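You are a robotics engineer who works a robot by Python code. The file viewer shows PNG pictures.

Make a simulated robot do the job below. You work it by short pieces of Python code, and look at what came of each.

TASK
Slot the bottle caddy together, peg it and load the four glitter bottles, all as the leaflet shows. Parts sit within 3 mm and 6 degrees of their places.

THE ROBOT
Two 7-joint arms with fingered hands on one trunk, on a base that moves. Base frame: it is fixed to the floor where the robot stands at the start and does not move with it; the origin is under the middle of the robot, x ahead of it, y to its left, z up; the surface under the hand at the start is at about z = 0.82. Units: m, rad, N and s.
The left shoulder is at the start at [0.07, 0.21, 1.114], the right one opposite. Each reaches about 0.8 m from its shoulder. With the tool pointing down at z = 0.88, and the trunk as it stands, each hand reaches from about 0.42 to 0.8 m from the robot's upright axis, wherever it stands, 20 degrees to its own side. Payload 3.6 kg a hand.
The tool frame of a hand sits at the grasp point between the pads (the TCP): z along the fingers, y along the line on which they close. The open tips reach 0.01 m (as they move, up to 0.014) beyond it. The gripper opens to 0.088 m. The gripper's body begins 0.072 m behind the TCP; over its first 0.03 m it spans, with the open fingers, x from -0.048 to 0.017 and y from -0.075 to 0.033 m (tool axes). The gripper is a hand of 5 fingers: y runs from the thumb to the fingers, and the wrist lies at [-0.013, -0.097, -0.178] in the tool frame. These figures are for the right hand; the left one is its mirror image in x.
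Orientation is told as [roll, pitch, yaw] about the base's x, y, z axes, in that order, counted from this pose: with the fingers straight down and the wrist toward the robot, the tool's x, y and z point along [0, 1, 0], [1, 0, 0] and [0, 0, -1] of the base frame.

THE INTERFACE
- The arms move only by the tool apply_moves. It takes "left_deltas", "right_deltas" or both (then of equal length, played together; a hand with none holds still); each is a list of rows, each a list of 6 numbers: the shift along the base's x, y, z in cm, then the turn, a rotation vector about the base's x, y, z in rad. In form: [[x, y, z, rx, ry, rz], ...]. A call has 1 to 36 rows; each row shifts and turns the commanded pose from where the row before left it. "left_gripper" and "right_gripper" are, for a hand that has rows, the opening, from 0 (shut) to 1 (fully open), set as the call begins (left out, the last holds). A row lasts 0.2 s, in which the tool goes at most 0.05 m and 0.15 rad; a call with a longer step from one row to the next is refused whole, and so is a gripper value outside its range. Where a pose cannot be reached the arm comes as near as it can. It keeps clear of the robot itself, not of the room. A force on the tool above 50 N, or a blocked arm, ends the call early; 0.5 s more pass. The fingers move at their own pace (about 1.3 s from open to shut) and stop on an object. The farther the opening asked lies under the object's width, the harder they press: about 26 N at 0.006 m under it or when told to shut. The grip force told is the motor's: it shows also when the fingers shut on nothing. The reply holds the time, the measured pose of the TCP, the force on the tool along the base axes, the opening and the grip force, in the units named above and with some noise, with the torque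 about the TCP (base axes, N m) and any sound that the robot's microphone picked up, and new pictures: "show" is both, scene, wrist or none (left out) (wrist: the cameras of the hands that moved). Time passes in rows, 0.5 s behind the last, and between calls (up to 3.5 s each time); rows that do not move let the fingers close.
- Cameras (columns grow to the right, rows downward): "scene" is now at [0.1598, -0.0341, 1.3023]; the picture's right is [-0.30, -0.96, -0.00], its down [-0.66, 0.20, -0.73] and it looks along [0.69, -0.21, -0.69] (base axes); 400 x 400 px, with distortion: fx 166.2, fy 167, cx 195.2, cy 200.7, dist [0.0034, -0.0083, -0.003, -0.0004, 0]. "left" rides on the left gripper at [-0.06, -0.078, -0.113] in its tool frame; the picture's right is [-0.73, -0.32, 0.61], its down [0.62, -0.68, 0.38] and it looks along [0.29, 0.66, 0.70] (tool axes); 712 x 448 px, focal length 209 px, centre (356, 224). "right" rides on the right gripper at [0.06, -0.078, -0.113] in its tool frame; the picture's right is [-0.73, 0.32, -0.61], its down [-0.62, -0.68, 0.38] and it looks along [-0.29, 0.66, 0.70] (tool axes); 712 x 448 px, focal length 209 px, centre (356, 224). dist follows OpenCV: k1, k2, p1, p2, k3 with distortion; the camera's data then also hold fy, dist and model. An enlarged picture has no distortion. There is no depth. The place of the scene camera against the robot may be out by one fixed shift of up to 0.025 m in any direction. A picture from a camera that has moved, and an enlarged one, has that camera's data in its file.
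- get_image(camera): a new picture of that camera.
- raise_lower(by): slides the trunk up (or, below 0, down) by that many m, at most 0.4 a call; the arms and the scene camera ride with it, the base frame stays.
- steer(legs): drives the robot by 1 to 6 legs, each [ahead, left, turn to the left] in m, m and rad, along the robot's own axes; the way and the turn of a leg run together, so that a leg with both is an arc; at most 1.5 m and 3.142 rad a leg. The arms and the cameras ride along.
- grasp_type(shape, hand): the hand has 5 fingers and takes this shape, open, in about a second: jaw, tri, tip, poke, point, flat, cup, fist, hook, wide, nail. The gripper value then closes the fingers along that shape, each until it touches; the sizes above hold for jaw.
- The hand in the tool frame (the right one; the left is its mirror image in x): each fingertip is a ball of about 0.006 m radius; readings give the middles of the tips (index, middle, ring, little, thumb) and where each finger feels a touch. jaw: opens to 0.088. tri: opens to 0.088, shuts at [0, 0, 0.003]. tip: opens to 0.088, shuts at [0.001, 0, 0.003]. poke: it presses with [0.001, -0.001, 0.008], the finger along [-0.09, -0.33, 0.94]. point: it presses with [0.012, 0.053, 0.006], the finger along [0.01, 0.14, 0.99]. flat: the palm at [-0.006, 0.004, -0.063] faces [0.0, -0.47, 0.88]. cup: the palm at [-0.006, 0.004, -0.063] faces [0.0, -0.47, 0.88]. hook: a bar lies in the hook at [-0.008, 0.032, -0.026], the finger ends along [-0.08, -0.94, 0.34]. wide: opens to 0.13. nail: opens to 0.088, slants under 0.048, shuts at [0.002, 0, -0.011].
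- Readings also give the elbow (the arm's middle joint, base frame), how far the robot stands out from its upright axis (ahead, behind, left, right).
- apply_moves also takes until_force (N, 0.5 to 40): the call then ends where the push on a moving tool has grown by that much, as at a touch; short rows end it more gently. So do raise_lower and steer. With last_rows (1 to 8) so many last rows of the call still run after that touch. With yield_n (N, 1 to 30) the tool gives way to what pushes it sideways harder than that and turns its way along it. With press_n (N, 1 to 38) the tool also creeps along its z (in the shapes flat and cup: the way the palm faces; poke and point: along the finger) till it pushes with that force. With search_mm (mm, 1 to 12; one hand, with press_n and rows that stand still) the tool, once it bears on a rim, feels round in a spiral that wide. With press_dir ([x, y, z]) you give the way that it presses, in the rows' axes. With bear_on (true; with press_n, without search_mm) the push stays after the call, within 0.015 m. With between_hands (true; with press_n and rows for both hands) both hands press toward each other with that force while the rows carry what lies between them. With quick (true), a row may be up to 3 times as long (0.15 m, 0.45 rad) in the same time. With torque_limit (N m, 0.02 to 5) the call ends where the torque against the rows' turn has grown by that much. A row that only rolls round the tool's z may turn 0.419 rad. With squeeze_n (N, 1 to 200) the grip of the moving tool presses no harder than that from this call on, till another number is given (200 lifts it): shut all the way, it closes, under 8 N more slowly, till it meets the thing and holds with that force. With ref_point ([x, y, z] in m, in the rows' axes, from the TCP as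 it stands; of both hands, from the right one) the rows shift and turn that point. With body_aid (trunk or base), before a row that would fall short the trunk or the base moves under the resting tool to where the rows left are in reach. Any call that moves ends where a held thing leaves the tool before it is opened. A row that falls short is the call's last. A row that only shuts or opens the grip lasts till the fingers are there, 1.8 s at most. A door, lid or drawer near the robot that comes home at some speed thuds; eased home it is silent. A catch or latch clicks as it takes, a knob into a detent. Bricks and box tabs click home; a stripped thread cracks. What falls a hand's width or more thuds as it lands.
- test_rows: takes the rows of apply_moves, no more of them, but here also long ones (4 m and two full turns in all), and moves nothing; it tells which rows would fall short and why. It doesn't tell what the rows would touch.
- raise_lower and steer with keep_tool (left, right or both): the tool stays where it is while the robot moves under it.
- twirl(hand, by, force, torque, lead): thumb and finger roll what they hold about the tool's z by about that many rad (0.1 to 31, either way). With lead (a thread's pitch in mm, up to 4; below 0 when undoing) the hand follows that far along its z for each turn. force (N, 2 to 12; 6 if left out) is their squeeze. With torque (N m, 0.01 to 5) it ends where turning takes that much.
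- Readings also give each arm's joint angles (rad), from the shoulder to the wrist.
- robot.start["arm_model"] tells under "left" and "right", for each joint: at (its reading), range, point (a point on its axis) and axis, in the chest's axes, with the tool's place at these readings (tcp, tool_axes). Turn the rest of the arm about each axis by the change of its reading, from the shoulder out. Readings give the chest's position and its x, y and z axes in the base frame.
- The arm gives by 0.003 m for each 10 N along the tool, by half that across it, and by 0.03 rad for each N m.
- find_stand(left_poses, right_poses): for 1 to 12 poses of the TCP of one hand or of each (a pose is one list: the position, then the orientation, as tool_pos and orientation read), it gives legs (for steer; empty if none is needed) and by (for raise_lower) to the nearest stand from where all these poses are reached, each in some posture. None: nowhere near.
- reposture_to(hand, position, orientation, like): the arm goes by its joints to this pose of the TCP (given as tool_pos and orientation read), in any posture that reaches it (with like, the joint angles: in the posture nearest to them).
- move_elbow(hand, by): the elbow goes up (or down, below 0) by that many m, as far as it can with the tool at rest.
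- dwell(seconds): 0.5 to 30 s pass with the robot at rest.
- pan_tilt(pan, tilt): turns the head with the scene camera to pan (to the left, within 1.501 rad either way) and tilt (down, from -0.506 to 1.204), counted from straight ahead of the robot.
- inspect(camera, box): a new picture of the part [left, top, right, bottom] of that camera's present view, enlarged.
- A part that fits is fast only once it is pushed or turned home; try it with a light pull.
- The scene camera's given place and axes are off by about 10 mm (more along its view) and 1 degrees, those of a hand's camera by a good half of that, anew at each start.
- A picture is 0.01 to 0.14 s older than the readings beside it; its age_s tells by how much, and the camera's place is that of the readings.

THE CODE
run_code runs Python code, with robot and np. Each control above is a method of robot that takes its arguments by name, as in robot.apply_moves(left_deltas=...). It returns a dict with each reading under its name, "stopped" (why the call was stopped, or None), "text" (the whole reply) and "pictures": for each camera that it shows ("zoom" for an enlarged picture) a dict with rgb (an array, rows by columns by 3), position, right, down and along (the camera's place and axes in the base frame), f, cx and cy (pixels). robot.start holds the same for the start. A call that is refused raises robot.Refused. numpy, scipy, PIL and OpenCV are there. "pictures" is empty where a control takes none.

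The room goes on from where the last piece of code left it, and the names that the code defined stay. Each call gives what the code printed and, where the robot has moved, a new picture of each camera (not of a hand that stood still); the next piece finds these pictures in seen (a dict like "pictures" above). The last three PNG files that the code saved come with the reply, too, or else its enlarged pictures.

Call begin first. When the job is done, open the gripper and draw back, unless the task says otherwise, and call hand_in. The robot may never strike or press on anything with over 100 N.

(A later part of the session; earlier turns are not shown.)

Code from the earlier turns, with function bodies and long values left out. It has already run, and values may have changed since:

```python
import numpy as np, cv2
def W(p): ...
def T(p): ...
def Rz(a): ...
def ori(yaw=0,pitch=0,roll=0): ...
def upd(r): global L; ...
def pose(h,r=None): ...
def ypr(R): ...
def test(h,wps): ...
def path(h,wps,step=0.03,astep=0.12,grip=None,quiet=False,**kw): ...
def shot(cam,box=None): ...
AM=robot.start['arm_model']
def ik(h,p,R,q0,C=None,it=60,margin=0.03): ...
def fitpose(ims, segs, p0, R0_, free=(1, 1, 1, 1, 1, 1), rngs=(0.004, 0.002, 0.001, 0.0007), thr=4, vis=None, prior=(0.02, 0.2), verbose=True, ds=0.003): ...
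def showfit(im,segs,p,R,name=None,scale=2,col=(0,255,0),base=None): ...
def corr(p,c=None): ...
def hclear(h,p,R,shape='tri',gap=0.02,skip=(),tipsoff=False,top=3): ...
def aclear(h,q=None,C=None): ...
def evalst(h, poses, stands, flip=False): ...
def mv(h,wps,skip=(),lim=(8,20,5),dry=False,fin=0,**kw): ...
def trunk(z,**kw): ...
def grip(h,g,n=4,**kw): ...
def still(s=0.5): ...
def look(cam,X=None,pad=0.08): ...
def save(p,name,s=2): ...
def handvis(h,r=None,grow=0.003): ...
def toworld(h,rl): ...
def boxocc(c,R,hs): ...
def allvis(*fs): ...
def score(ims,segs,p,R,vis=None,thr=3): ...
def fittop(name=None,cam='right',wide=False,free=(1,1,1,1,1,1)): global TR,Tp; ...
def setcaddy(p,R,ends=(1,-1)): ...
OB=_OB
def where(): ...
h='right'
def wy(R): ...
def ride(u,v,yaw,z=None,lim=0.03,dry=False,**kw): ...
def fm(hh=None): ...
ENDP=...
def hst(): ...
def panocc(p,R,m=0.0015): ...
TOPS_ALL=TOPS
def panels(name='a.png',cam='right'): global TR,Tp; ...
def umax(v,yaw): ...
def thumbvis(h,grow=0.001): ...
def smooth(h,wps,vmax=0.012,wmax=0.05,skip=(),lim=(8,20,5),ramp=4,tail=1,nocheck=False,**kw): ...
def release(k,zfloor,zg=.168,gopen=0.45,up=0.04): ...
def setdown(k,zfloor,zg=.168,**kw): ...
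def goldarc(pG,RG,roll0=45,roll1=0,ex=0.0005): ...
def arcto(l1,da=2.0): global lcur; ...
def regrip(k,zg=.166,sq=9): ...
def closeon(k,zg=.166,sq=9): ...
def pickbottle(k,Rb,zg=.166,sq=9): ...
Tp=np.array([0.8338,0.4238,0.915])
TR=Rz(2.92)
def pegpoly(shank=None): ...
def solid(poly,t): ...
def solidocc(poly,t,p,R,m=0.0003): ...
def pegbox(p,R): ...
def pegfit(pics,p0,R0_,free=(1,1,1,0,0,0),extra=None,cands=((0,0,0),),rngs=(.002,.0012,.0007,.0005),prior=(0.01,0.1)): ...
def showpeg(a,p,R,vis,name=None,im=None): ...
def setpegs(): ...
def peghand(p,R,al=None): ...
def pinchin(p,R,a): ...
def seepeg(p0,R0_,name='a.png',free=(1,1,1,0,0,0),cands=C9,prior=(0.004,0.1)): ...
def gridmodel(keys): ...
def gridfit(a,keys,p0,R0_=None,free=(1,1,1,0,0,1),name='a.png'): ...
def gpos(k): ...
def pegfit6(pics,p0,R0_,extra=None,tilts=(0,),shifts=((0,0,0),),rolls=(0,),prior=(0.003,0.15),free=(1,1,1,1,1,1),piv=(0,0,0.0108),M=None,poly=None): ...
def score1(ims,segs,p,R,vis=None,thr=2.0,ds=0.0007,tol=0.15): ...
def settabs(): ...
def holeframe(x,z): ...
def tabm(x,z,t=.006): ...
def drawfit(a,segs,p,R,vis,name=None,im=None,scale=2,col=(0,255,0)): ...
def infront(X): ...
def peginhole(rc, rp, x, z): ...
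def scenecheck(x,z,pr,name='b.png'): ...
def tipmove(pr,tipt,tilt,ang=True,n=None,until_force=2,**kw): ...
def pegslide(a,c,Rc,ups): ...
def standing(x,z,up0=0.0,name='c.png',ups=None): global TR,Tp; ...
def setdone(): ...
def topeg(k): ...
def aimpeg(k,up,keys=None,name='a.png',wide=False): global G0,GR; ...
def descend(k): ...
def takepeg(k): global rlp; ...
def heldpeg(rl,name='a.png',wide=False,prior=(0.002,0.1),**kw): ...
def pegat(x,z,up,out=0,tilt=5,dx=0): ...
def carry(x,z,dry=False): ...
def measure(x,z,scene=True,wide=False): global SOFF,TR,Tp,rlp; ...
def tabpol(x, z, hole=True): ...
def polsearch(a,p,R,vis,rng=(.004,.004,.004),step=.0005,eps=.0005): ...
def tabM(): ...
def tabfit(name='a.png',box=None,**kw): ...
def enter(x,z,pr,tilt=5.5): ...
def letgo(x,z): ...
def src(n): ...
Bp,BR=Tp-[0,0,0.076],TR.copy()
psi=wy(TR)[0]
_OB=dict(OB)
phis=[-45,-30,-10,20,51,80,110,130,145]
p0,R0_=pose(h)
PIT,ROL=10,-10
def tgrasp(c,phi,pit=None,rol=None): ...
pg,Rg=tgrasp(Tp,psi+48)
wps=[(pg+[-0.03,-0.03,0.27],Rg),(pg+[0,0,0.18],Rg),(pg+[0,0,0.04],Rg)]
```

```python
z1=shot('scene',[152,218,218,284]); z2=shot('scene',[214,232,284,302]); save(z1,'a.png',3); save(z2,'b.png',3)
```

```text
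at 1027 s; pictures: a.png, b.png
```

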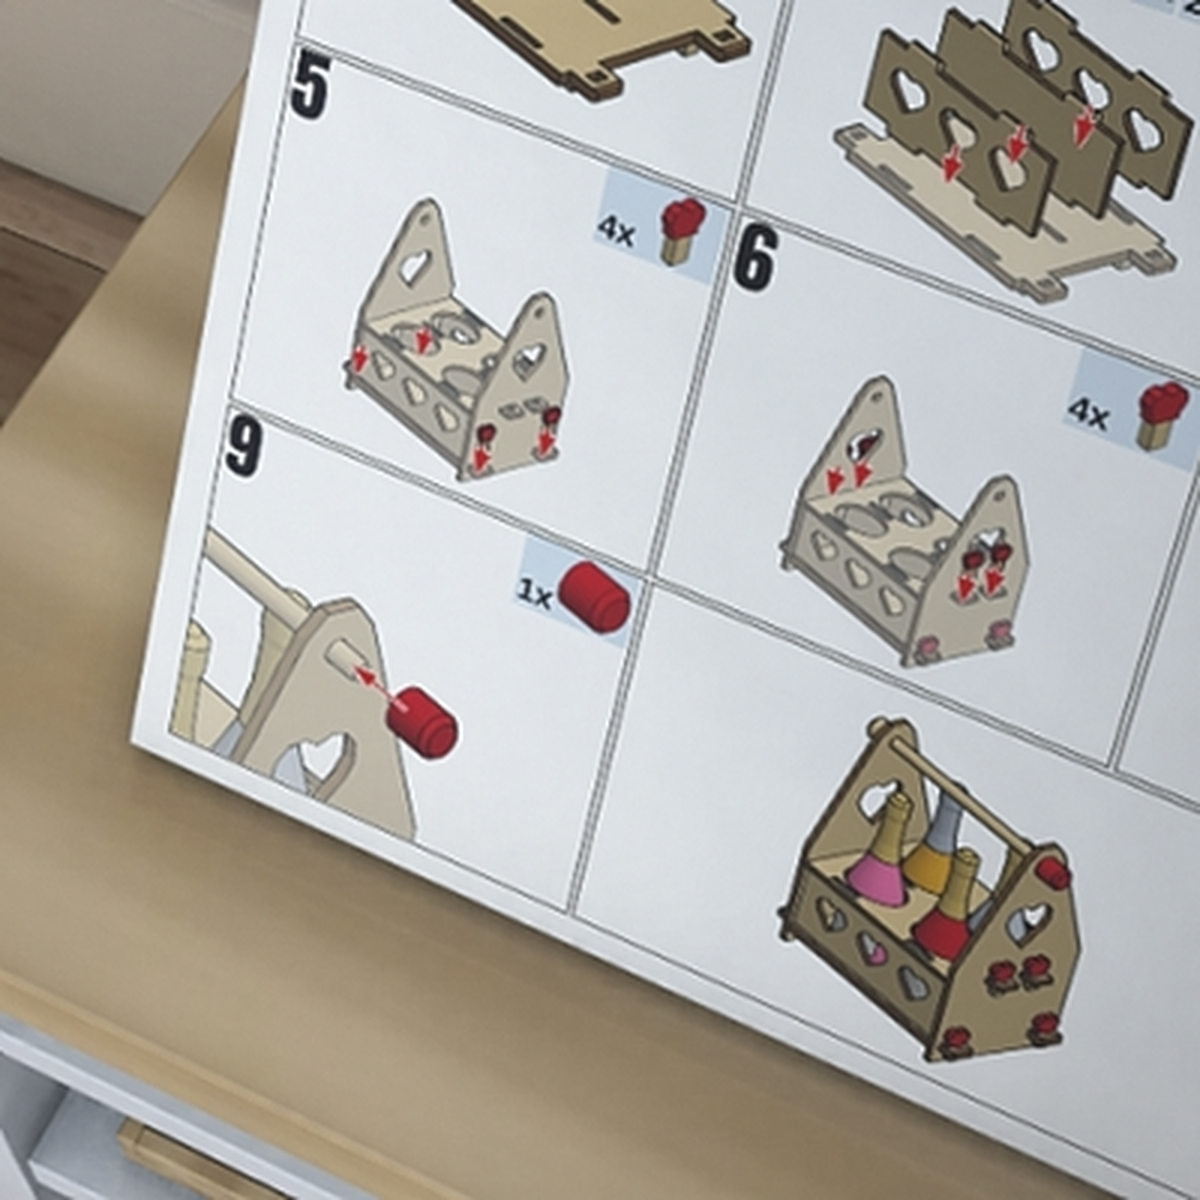

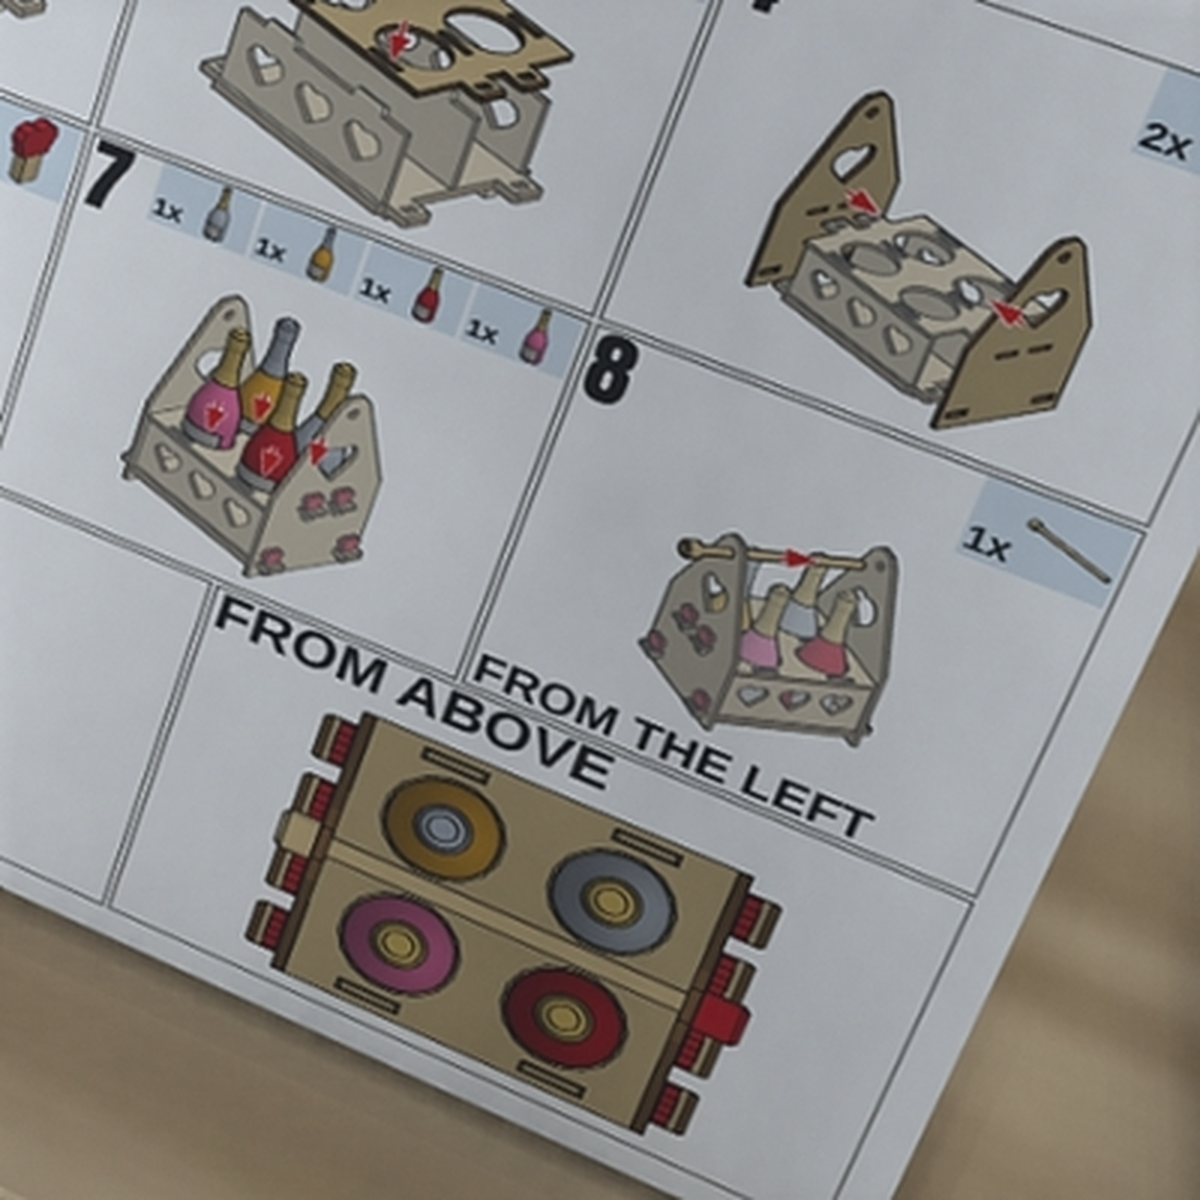

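```python
PIT,ROL=5,-13
pg,Rg=tgrasp(Tp,psi+48); print(pg,[(pg+Rg@t-Tp).round(4) for t in ([.005,.031,.0065],[-.009,.031,.0065],[0,-.031,.0065],[-.023,.028,-.026])]); print(hclear(h,pg,Rg,'tri',0.063,skip=('caddy',)))
mv(h,[(pg+[-0.03,-0.03,0.29],Rg),(pg+[0,0,0.20],Rg)],grip=0.72); still(0.5)
a=panels('a.png')
pg,Rg=tgrasp(Tp,wy(TR)[0]+48); mv(h,(pg+[0,0,0.04],Rg),step=0.02,until_force=3); still(0.5)
a=panels('b.png')
```

```text
[0.8335 0.4287 0.9158] [array([ 0.0152,  0.0273, -0.0105]), array([ 0.026 ,  0.0189, -0.0074]), array([-0.0198, -0.0237, -0.004 ]), array([0.0309, 0.015 , 0.0276])]
[(29, 'ER', 1), (33, 'EL', 21), (41, 'tab3L', 21)]
check {'hand': (52, 'EL', 23), 'arm': (195, 'ER'), 'held': (999,), 'margin': 0.1, 'err': 0.0002, 'q': array([ 1.94,  1.34, -2.06,  1.72,  1.28, -0.93,  0.25])} 
t=1032.3 stop=None baseT=(0.139,0.403,42.1) chest_z=1.318
 right: p=[0.8331 0.429  1.1173] ypr=[ 51.1   5.  -12.8] F=[ 0.4 -0.9  0.3] M=[-0.03 -0.03  0.  ] gap=0.0658 gf=0.0 el=[0.601 0.14  1.342] q=[ 1.97  1.33 -2.1   1.71  1.29 -0.92  0.26]
  | stops so far: 1
  arm clear (194, 'ER')
 top [0.8355 0.422  0.9139] [3.02 0.   0.  ]
 panel 1 (199, 286) upper [-3.3 -1.   3.7] lower [-3.6 -0.9  3.7] ypr [0.36 0.23 0.09]
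 panel -1 (223, 280) upper [0.1 0.1 0.7] lower [0.3 0.2 0.7] ypr [ 0.18 -0.14  0.03]
check {'hand': (19, 'caddy', 23), 'arm': (50, 'ER'), 'held': (999,), 'margin': 0.35, 'err': 0.0002, 'q': array([ 1.6 ,  1.18, -2.21,  1.53,  1.01, -0.5 ,  0.56])} 
t=1039.9 stop=None baseT=(0.139,0.403,42.1) chest_z=1.318
 right: p=[0.8347 0.4232 0.9536] ypr=[ 51.1   5.  -12.8] F=[ 0.1 -0.7 -0.1] M=[0.02 0.03 0.01] gap=0.0658 gf=0.0 el=[0.617 0.178 1.301] q=[ 1.55  1.19 -2.14  1.53  1.01 -0.52  0.53]
  | stops so far: 1
  arm clear (49, 'ER')
 top [0.8354 0.4235 0.9142] [3.04 0.   0.  ]
 panel 1 (232, 311) upper [-0.4  0.1  0.1] lower [0.  0.3 0.1] ypr [ 0.01 -0.3   0.1 ]
 panel -1 (121, 268) upper [ 0.3 -0.4 -0.6] lower [ 0.3 -0.4 -0.6] ypr [0.02 0.02 0.02]
at 1040 s; pictures: scene, right, a.png, b.png
```

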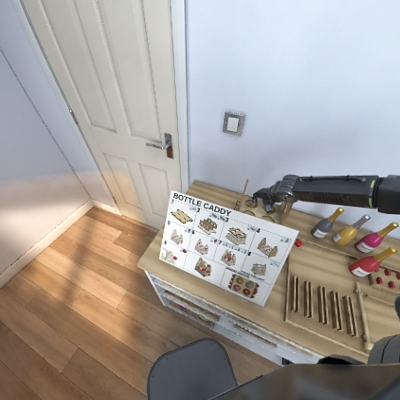

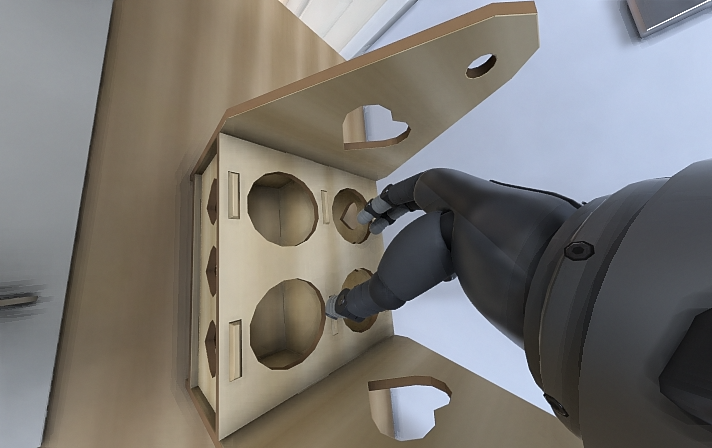

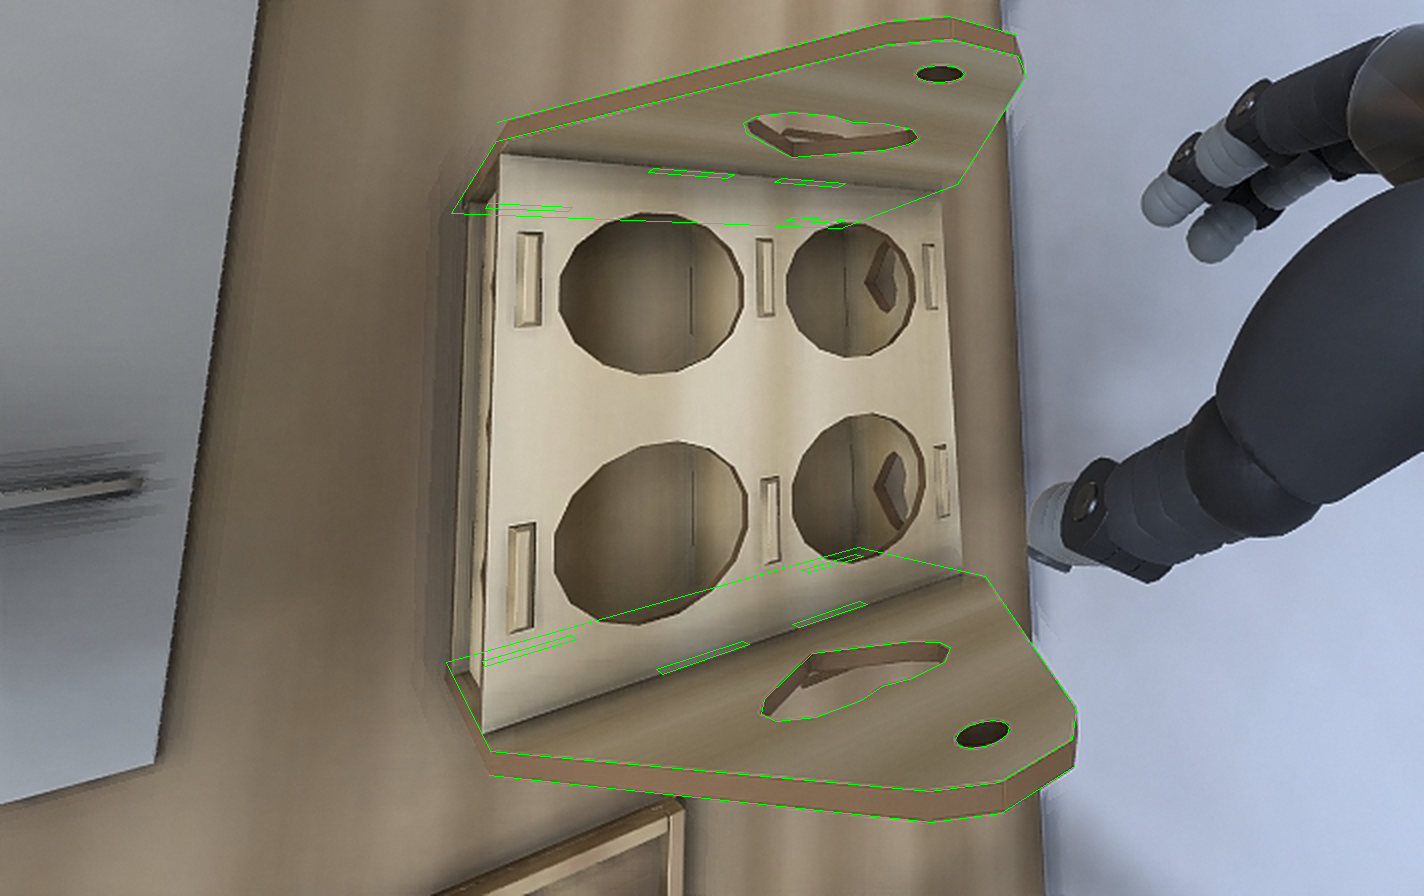

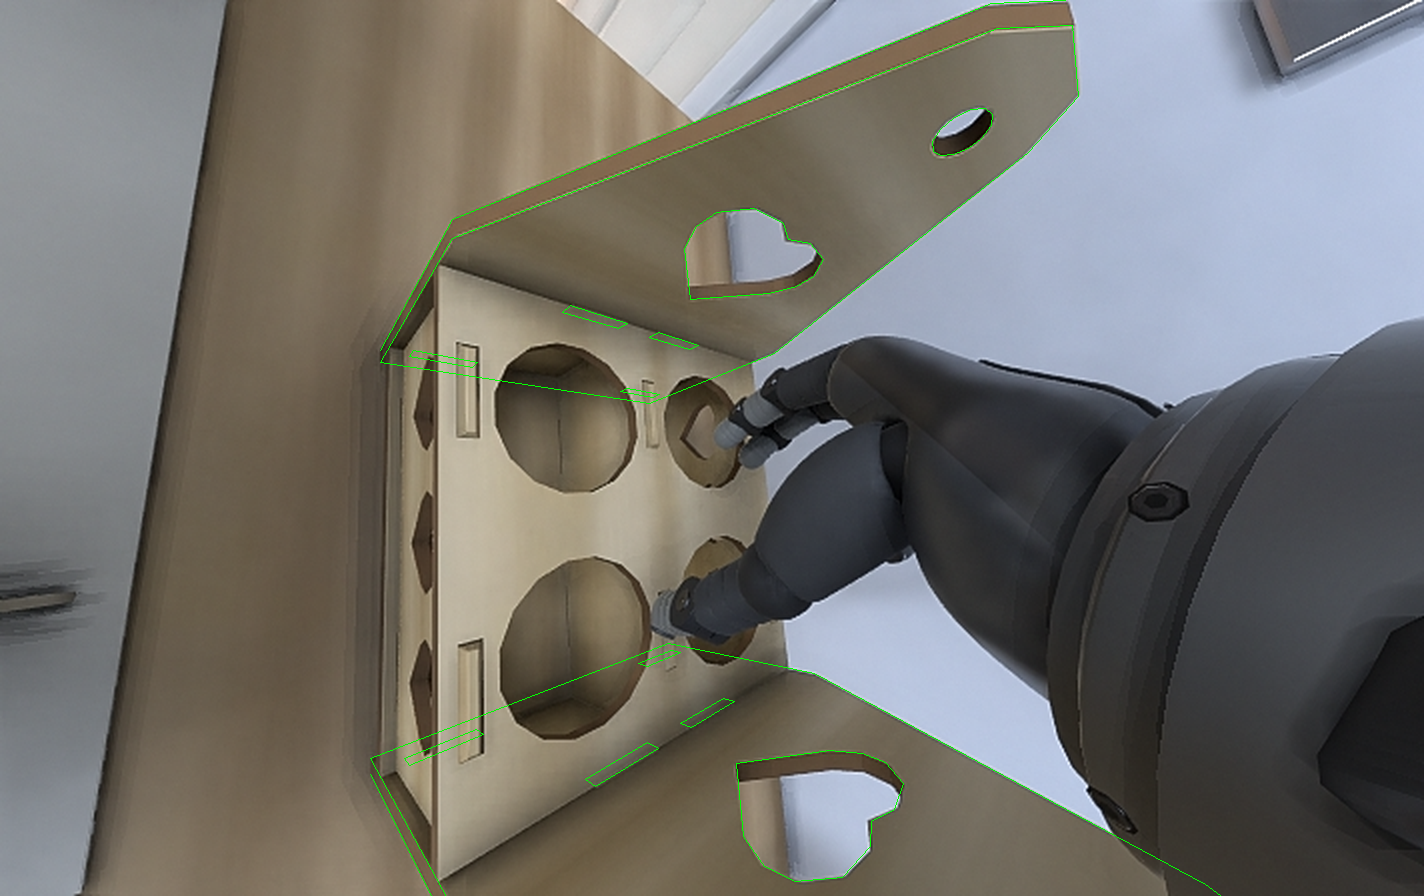

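```python
def simturn(psi0,angs,q0,pit,rol,C=None,off=48):
    _OB=dict(OB); q=np.array(q0); out=[]; rg=np.array(AM[h]['range'])
    for n in [n for n in OB if n.startswith(('tab0','tab1','tab2','tab3','pin'))]: OB.pop(n)
    for a_ in angs:
        setcaddy(Tp-[0,0,.076],Rz(psi0+a_)); p,R=tgrasp(Tp,psi0+off+a_,pit,rol); q,e=ik(h,p,R,q,C)
        out.append((a_,aclear(h,q,C),round(float(np.minimum(q-rg[:,0],rg[:,1]-q).min()),2),round(float(q[5]),2),round(e*1000)))
    OB.clear(); OB.update(_OB); return out,q
psi=wy(TR)[0]; q0=L[h+'_joint angles']
for pit,rol in((5,-13),(12,-12),(18,-10),(10,-18)):
    for sgn in(1,-1):
        o,q=simturn(psi,np.arange(0,91,15)*sgn,q0,pit,rol); print(pit,rol,sgn,[(x[1][0],x[1][1],x[2],x[3],x[4]) for x in o])
```

```text
5 -13 1 [(37, 'ER', 0.42, -0.43, 0), (37, 'ER', 0.19, -0.21, 0), (37, 'ER', 0.51, -0.35, 0), (37, 'ER', 0.58, -0.56, 0), (37, 'ER', 0.49, -0.79, 0), (37, 'ER', 0.38, -1.03, 0), (37, 'ER', 0.12, -1.29, 0)]
5 -13 -1 [(37, 'ER', 0.42, -0.43, 0), (37, 'ER', 0.52, -0.63, 0), (36, 'ER', 0.57, -0.82, 0), (29, 'ER', 0.43, -0.98, 0), (20, 'ER', 0.28, -1.13, 0), (16, 'ER', 0.16, -1.25, 0), (15, 'ER', 0.05, -1.36, 0)]
12 -12 1 [(37, 'ER', 0.37, -0.49, 0), (37, 'ER', 0.37, -0.41, 0), (37, 'ER', 0.5, -0.46, 0), (37, 'ER', 0.66, -0.6, 0), (37, 'ER', 0.65, -0.76, 0), (37, 'ER', 0.47, -0.94, 0), (37, 'ER', 0.29, -1.13, 0)]
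12 -12 -1 [(37, 'ER', 0.37, -0.49, 0), (37, 'ER', 0.38, -0.62, 0), (31, 'ER', 0.41, -0.76, 0), (27, 'ER', 0.43, -0.89, 0), (23, 'ER', 0.41, -1.01, 0), (22, 'ER', 0.3, -1.12, 0), (23, 'ER', 0.2, -1.22, 0)]
18 -10 1 [(38, 'ER', 0.35, -0.57, 0), (38, 'ER', 0.41, -0.55, 0), (38, 'ER', 0.51, -0.59, 0), (38, 'ER', 0.61, -0.67, 0), (38, 'ER', 0.63, -0.78, 0), (38, 'ER', 0.5, -0.91, 0), (38, 'ER', 0.37, -1.04, 0)]
18 -10 -1 [(38, 'ER', 0.35, -0.57, 0), (34, 'ER', 0.31, -0.63, 0), (32, 'ER', 0.29, -0.71, 0), (31, 'ER', 0.29, -0.8, 0), (31, 'ER', 0.3, -0.9, 0), (32, 'ER', 0.32, -0.99, 0), (33, 'ER', 0.33, -1.08, 0)]
10 -18 1 [(52, 'leaf', 0.4, -0.54, 0), (52, 'ER', 0.3, -0.36, 0), (52, 'ER', 0.22, -0.25, 0), (52, 'ER', 0.54, -0.43, 0), (52, 'ER', 0.59, -0.62, 0), (52, 'ER', 0.51, -0.84, 0), (52, 'ER', 0.36, -1.06, 0)]
10 -18 -1 [(52, 'leaf', 0.4, -0.54, 0), (50, 'leaf', 0.46, -0.72, 0), (46, 'ER', 0.49, -0.87, 0), (36, 'ER', 0.4, -1.01, 0), (29, 'ER', 0.28, -1.13, 0), (23, 'ER', 0.17, -1.24, 0), (22, 'ER', 0.07, -1.34, 0)]
at 1040 s; pictures: none, as the robot has not moved
```

```python
PIT,ROL=10,-15
SK=('caddy',)
pg,Rg=tgrasp(Tp,psi+48); mv(h,[(pg+[0,0,0.025],Rg),(pg,Rg)],step=0.006,until_force=2.5,skip=SK); still(0.5)
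TOPI=[s for s in TOPS_ALL if max(abs(s[0][1]),abs(s[1][1]))<0.0851 and min(abs(s[0][1]),abs(s[1][1]))<0.084]; TOPS=TOPI; print(len(TOPI),len(TOPS_ALL))
rl,s=fittop('a.png')
def tipsin():
    return [((rl[1].T@(np.array(t)+[.0015,-.0005,.004]-rl[0]))*1000).round(1).tolist() for t in np.array(L[h+'_fingertips'])[[0,1,4]]]
print(tipsin())
```

```text
check {'hand': (33, 'ER', 0), 'arm': (41, 'ER'), 'held': (999,), 'margin': 0.4, 'err': 0.0002, 'q': array([ 1.47,  1.07, -2.17,  1.4 ,  1.04, -0.51,  0.53])} 
t=1042.6 stop=None baseT=(0.139,0.403,42.1) chest_z=1.3203
 right: p=[0.8349 0.4255 0.9108] ypr=[ 50.9   9.9 -15.1] F=[ 0.2  0.3 -1.1] M=[0.01 0.   0.01] gap=0.0658 gf=0.1 el=[0.627 0.209 1.28 ] q=[ 1.4   1.08 -2.08  1.4   1.01 -0.53  0.52]
  | stops so far: 1
  arm clear (43, 'ER')
64 100
 top (116, 118) [0.8357 0.4228 0.9151] [2.9 0.1 0. ] [-3.2 -2.4 -3.2]
[[18.9, 33.4, -20.5], [29.4, 24.6, -15.8], [-26.8, -27.2, -4.8]]
at 1043 s; pictures: scene, right, a.png
```

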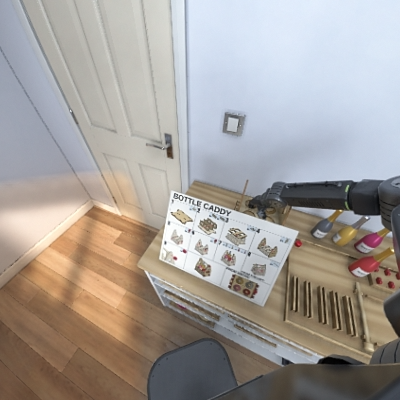

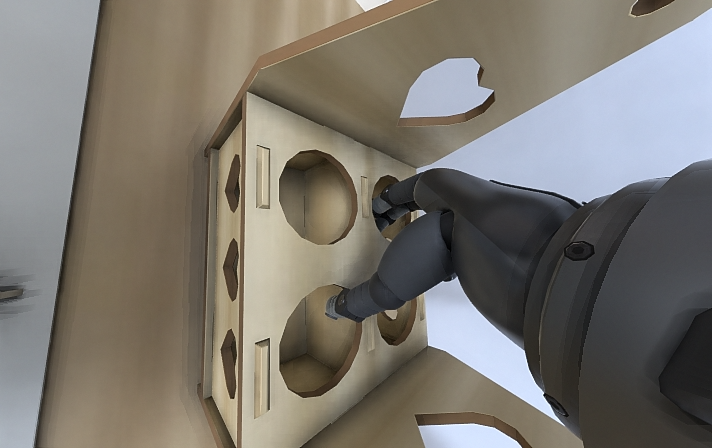

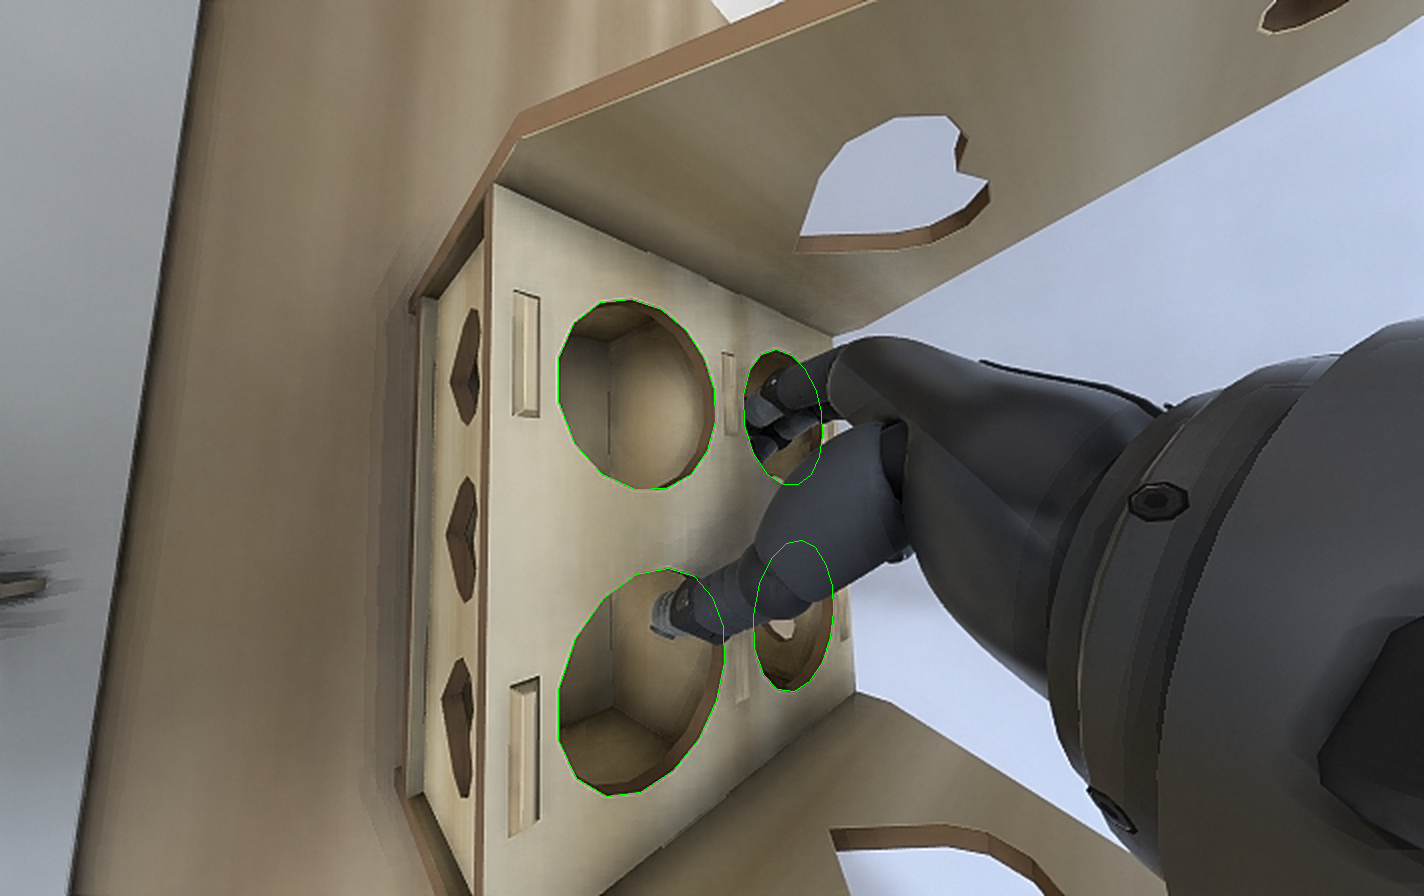

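```python
grip(h,0.40,n=8,squeeze_n=7,quiet=True); hst(); print(L[h+'_touch'],L[h+'_gripper_force'])
rl,s=fittop(); print(tipsin())
def updcaddy():
    global Bp,BR
    Bp,BR=Tp-[0,0,0.076],Rz(wy(TR)[0]); setcaddy(Bp,BR)
for n in [n for n in OB if n.startswith(('tab0','tab1','tab2','tab3','pin'))]: OB.pop(n)
CTR=np.array([0.8355,0.424])
def turnby(a,ctr=CTR,da=1.5):
    global Tp,TR,rl
    sh=np.r_[np.clip((np.array(ctr)-Tp[:2])*0.5,-0.004,0.004),0]; sh[2]=np.clip(ZH-pose(h)[0][2],-0.001,0.001)
    keep={n:OB.pop(n) for n in('EL','ER','caddy')}
    try:
        p,R=pose(h); n=int(np.ceil(abs(a)/da)); c=np.array([Tp[0],Tp[1],p[2]])
        wps=[(c+Rz(a*t)@(p-c)+sh*t,Rz(a*t)@R) for t in np.arange(1,n+1)/n]
        r=path(h,wps,quiet=True,until_force=7); M=T(L[h+'_wrist_torque'])
    finally: OB.update(keep)
    Tp,TR=toworld(h,rl); rl,s=fittop('a.png')
    if s[0]<0.7*s[1]: rl,s=fittop('a.png',wide=True)
    updcaddy(); print('   F',fm().round(1),'M',M.round(2),'hand yaw',ypr(pose(h)[1])[0].round(1),'arm',aclear(h),np.round(L[h+'_joint angles'],2),r['stopped'] or '')
    assert not r['stopped'] and s[0]>0.7*s[1]
ZH=pose(h)[0][2]
turnby(10); still(0.5); a=panels('b.png')
```

```text
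hand [0.835  0.425  0.9105] [ 50.8   9.9 -15.1] F [-0.3 -0.8  0. ] 
[[0.0099, 0.0279, -0.011], [-0.008, 0.0252, -0.0055], None, None, [0.0002, -0.0254, 0.0025]] 6.7
 top (134, 136) [0.8357 0.4229 0.9144] [ 3.2 -0.1  0. ] [-2.9 -1.2 -4.1]
[[9.5, 22.4, -18.0], [17.2, 10.5, -14.0], [-21.8, -22.1, -6.5]]
 top (132, 135) [0.8349 0.4233 0.9154] [10.3 -0.2  0.1] [-2.  -1.4 -4.6]
   F [-0.4 -0.2  1.1] M [-0.01  0.03 -0.21] hand yaw 60.7 arm (42, 'ER') [ 1.42  1.09 -2.12  1.38  1.18 -0.44  0.22] 
Traceback (most recent call last):
  File "code224", line 22, in <module>
    turnby(10); still(0.5); a=panels('b.png')
                              ~~~~~~^^^^^^^^^
  File "code142", line 8, in panels
    Tp,TR=fitpose([a],TOPS_ALL,Tp,TR,vis=allvis(hv,panocc(*P0[1]),panocc(*P0[-1])),free=(1,1,1,0,0,1),verbose=False,ds=0.002); im=None
          ~~~~~~~^^^^^^^^^^^^^^^^^^^^^^^^^^^^^^^^^^^^^^^^^^^^^^^^^^^^^^^^^^^^^^^^^^^^^^^^^^^^^^^^^^^^^^^^^^^^^^^^^^^^^^^^^^^^
  File "code24", line 3, in corr
    c=CC[p['cam']] if c is None else c
         ~^^^^^^^
TypeError: 'NoneType' object is not subscriptable
at 1048 s; pictures: scene, right, a.png
```

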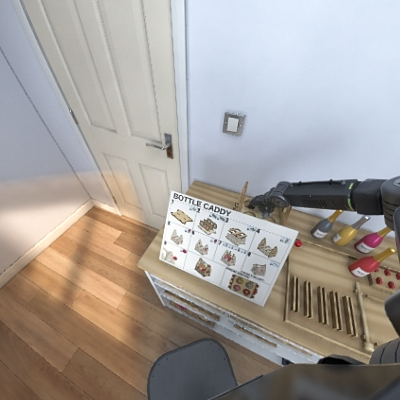

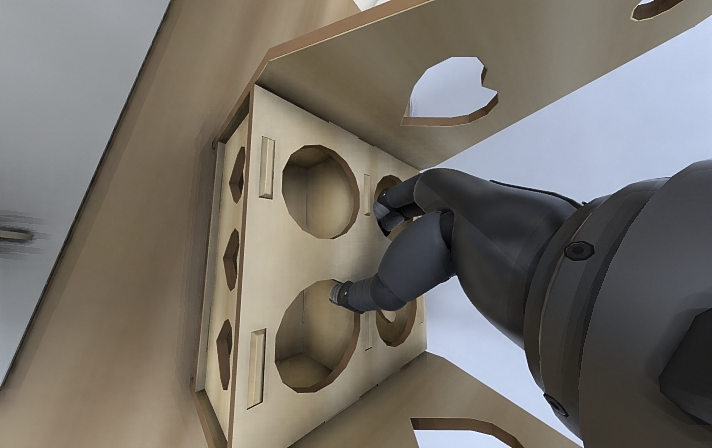

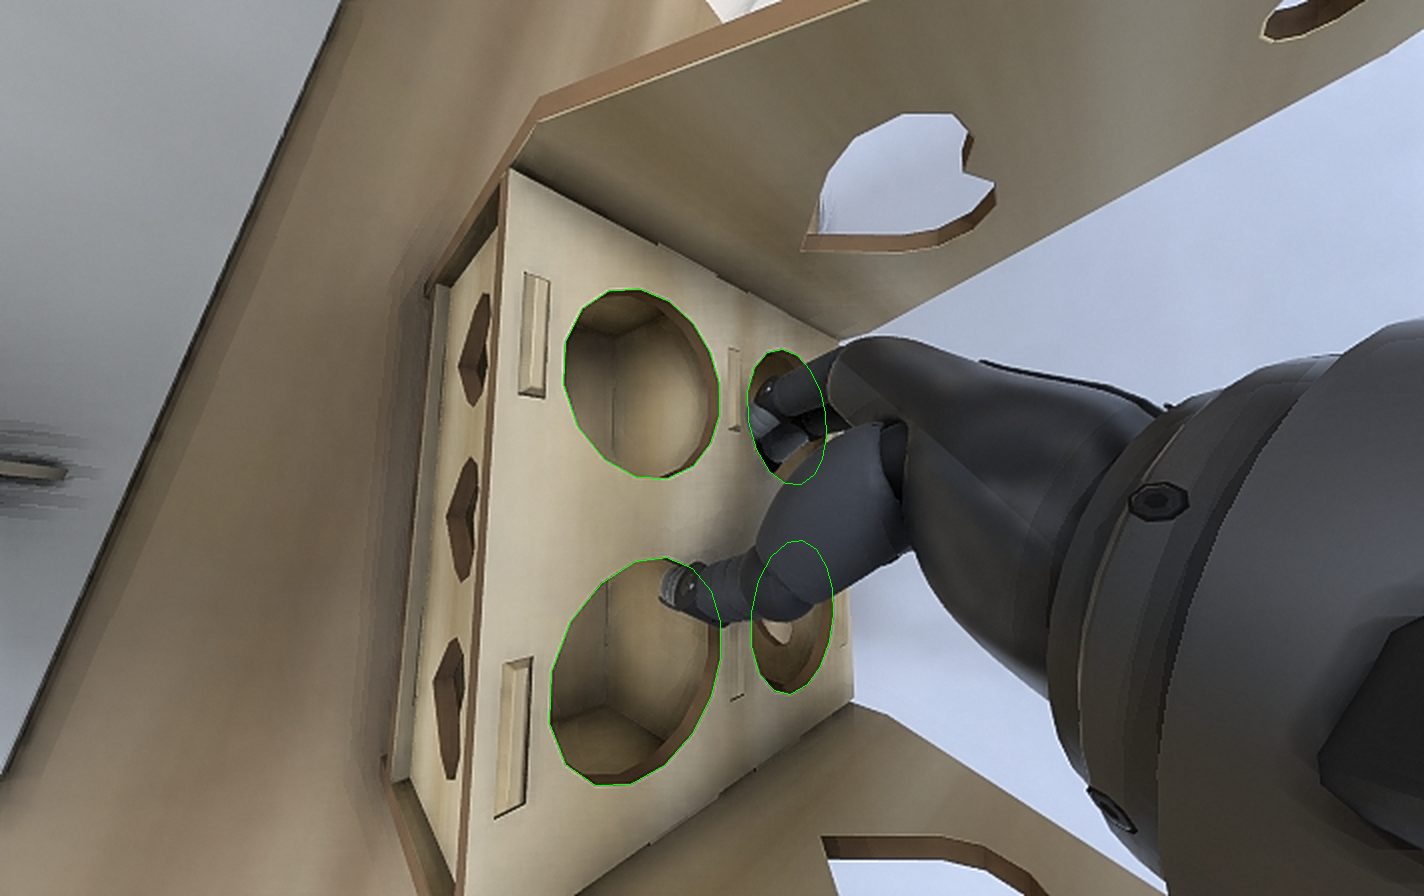

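```python
def relpic(a,p,R):
    q=dict(a); q['position']=W(R.T@(T(a['position'])-p))
    for k_ in('right','down','along'): q[k_]=W(R.T@T(a[k_]))
    return q
PST={1:(np.array([0,.088,-.098]),np.eye(3)),-1:(np.array([0,-.088,-.098]),np.eye(3))}
def panstate(name='b.png',a=None,fresh=False):
    global Tp,TR
    a=a or look(h); hv0=handvis(h); 
    P0={s:(Tp+TR@PST[s][0],TR@PST[s][1]) for s in(1,-1)}
    Tp,TR=fitpose([a],TOPI,Tp,TR,vis=allvis(hv0,panocc(*P0[1]),panocc(*P0[-1])),verbose=False,ds=0.002,prior=(0.02,0.02)); q=relpic(a,Tp,TR); pc0=corr(a); im=None; out={}
    hv=lambda pc,X:hv0(pc0,Tp+X@TR.T)
    for s in(1,-1):
        vis=allvis(hv,boxocc(np.array([0,0,-.04]),np.eye(3),[.08,.084,.04]),panocc(*PST[-s])); best=None
        for P_,R_ in(PST[s],(np.array([0,s*.088,-.098]),np.eye(3))):
            P_,R_=fitpose([q],ENDP,P_,R_,vis=vis,thr=3,verbose=False,free=(0,1,0,1,0,1),rngs=(.004,.002,.001,.0007),ds=0.002); sc=score([q],ENDP,P_,R_,vis,3)
            if best is None or sc[0]>best[0][0]: best=(sc,P_,R_)
        sc,P_,R_=best; PST[s]=(P_,R_)
        out[s]=np.array([s*(P_+R_@[x,0,z])[1]-.088 for x,z in((-.058,.018),(.058,.018),(-.022,.095),(.022,.095))])
        print('  panel',s,sc,'out mm: lower',(out[s][:2]*1000).round(1),'upper',(out[s][2:]*1000).round(1)); im=showfit(q,ENDP,P_,R_,name,base=im)
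    return out
o=panstate()
```

```text
panel 1 (158, 301) out mm: lower [1.8 1.5] upper [0.7 0.6]
  panel -1 (49, 261) out mm: lower [1.2 3.6] upper [0.8 1.7]
at 1048 s; pictures: b.png
```

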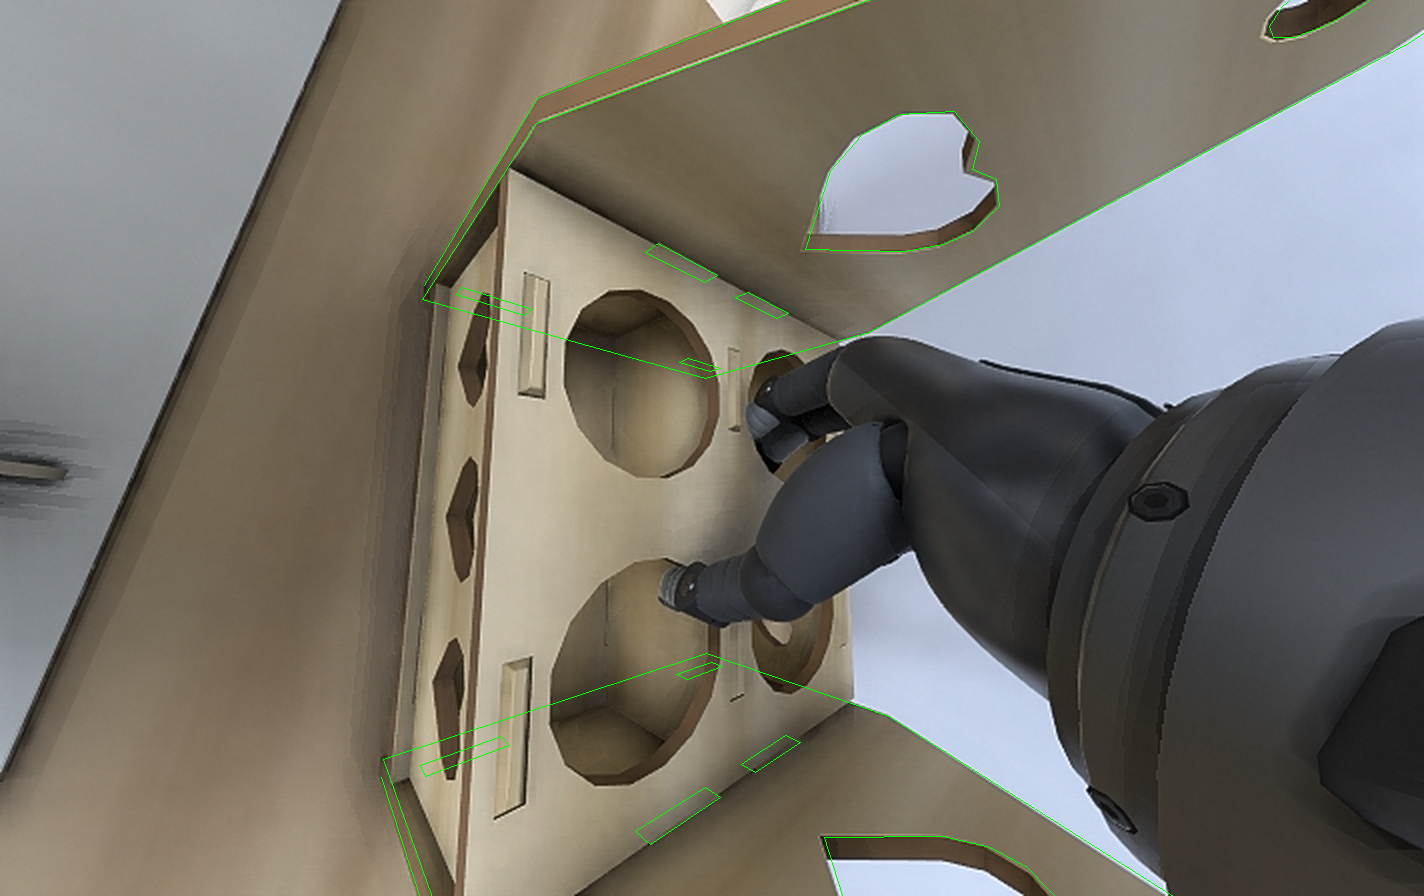

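```python
for i in range(2):
    turnby(20); o=panstate()
    if np.abs(o[1]).max()>0.006: break
```

```text
top (133, 134) [0.8364 0.4249 0.9151] [30.7 -0.3 -0. ] [-2.2 -1.1 -5.3]
   F [-1.1  0.   0.1] M [-0.01  0.03 -0.22] hand yaw 80.3 arm (44, 'ER') [ 1.35  1.12 -2.01  1.31  1.72 -0.41 -0.65] 
  panel 1 (162, 302) out mm: lower [7.4 5.5] upper [2.1 1.3]
  panel -1 (73, 249) out mm: lower [2.2 3.3] upper [1.6 2. ]
at 1052 s; pictures: scene, right, a.png, b.png
```

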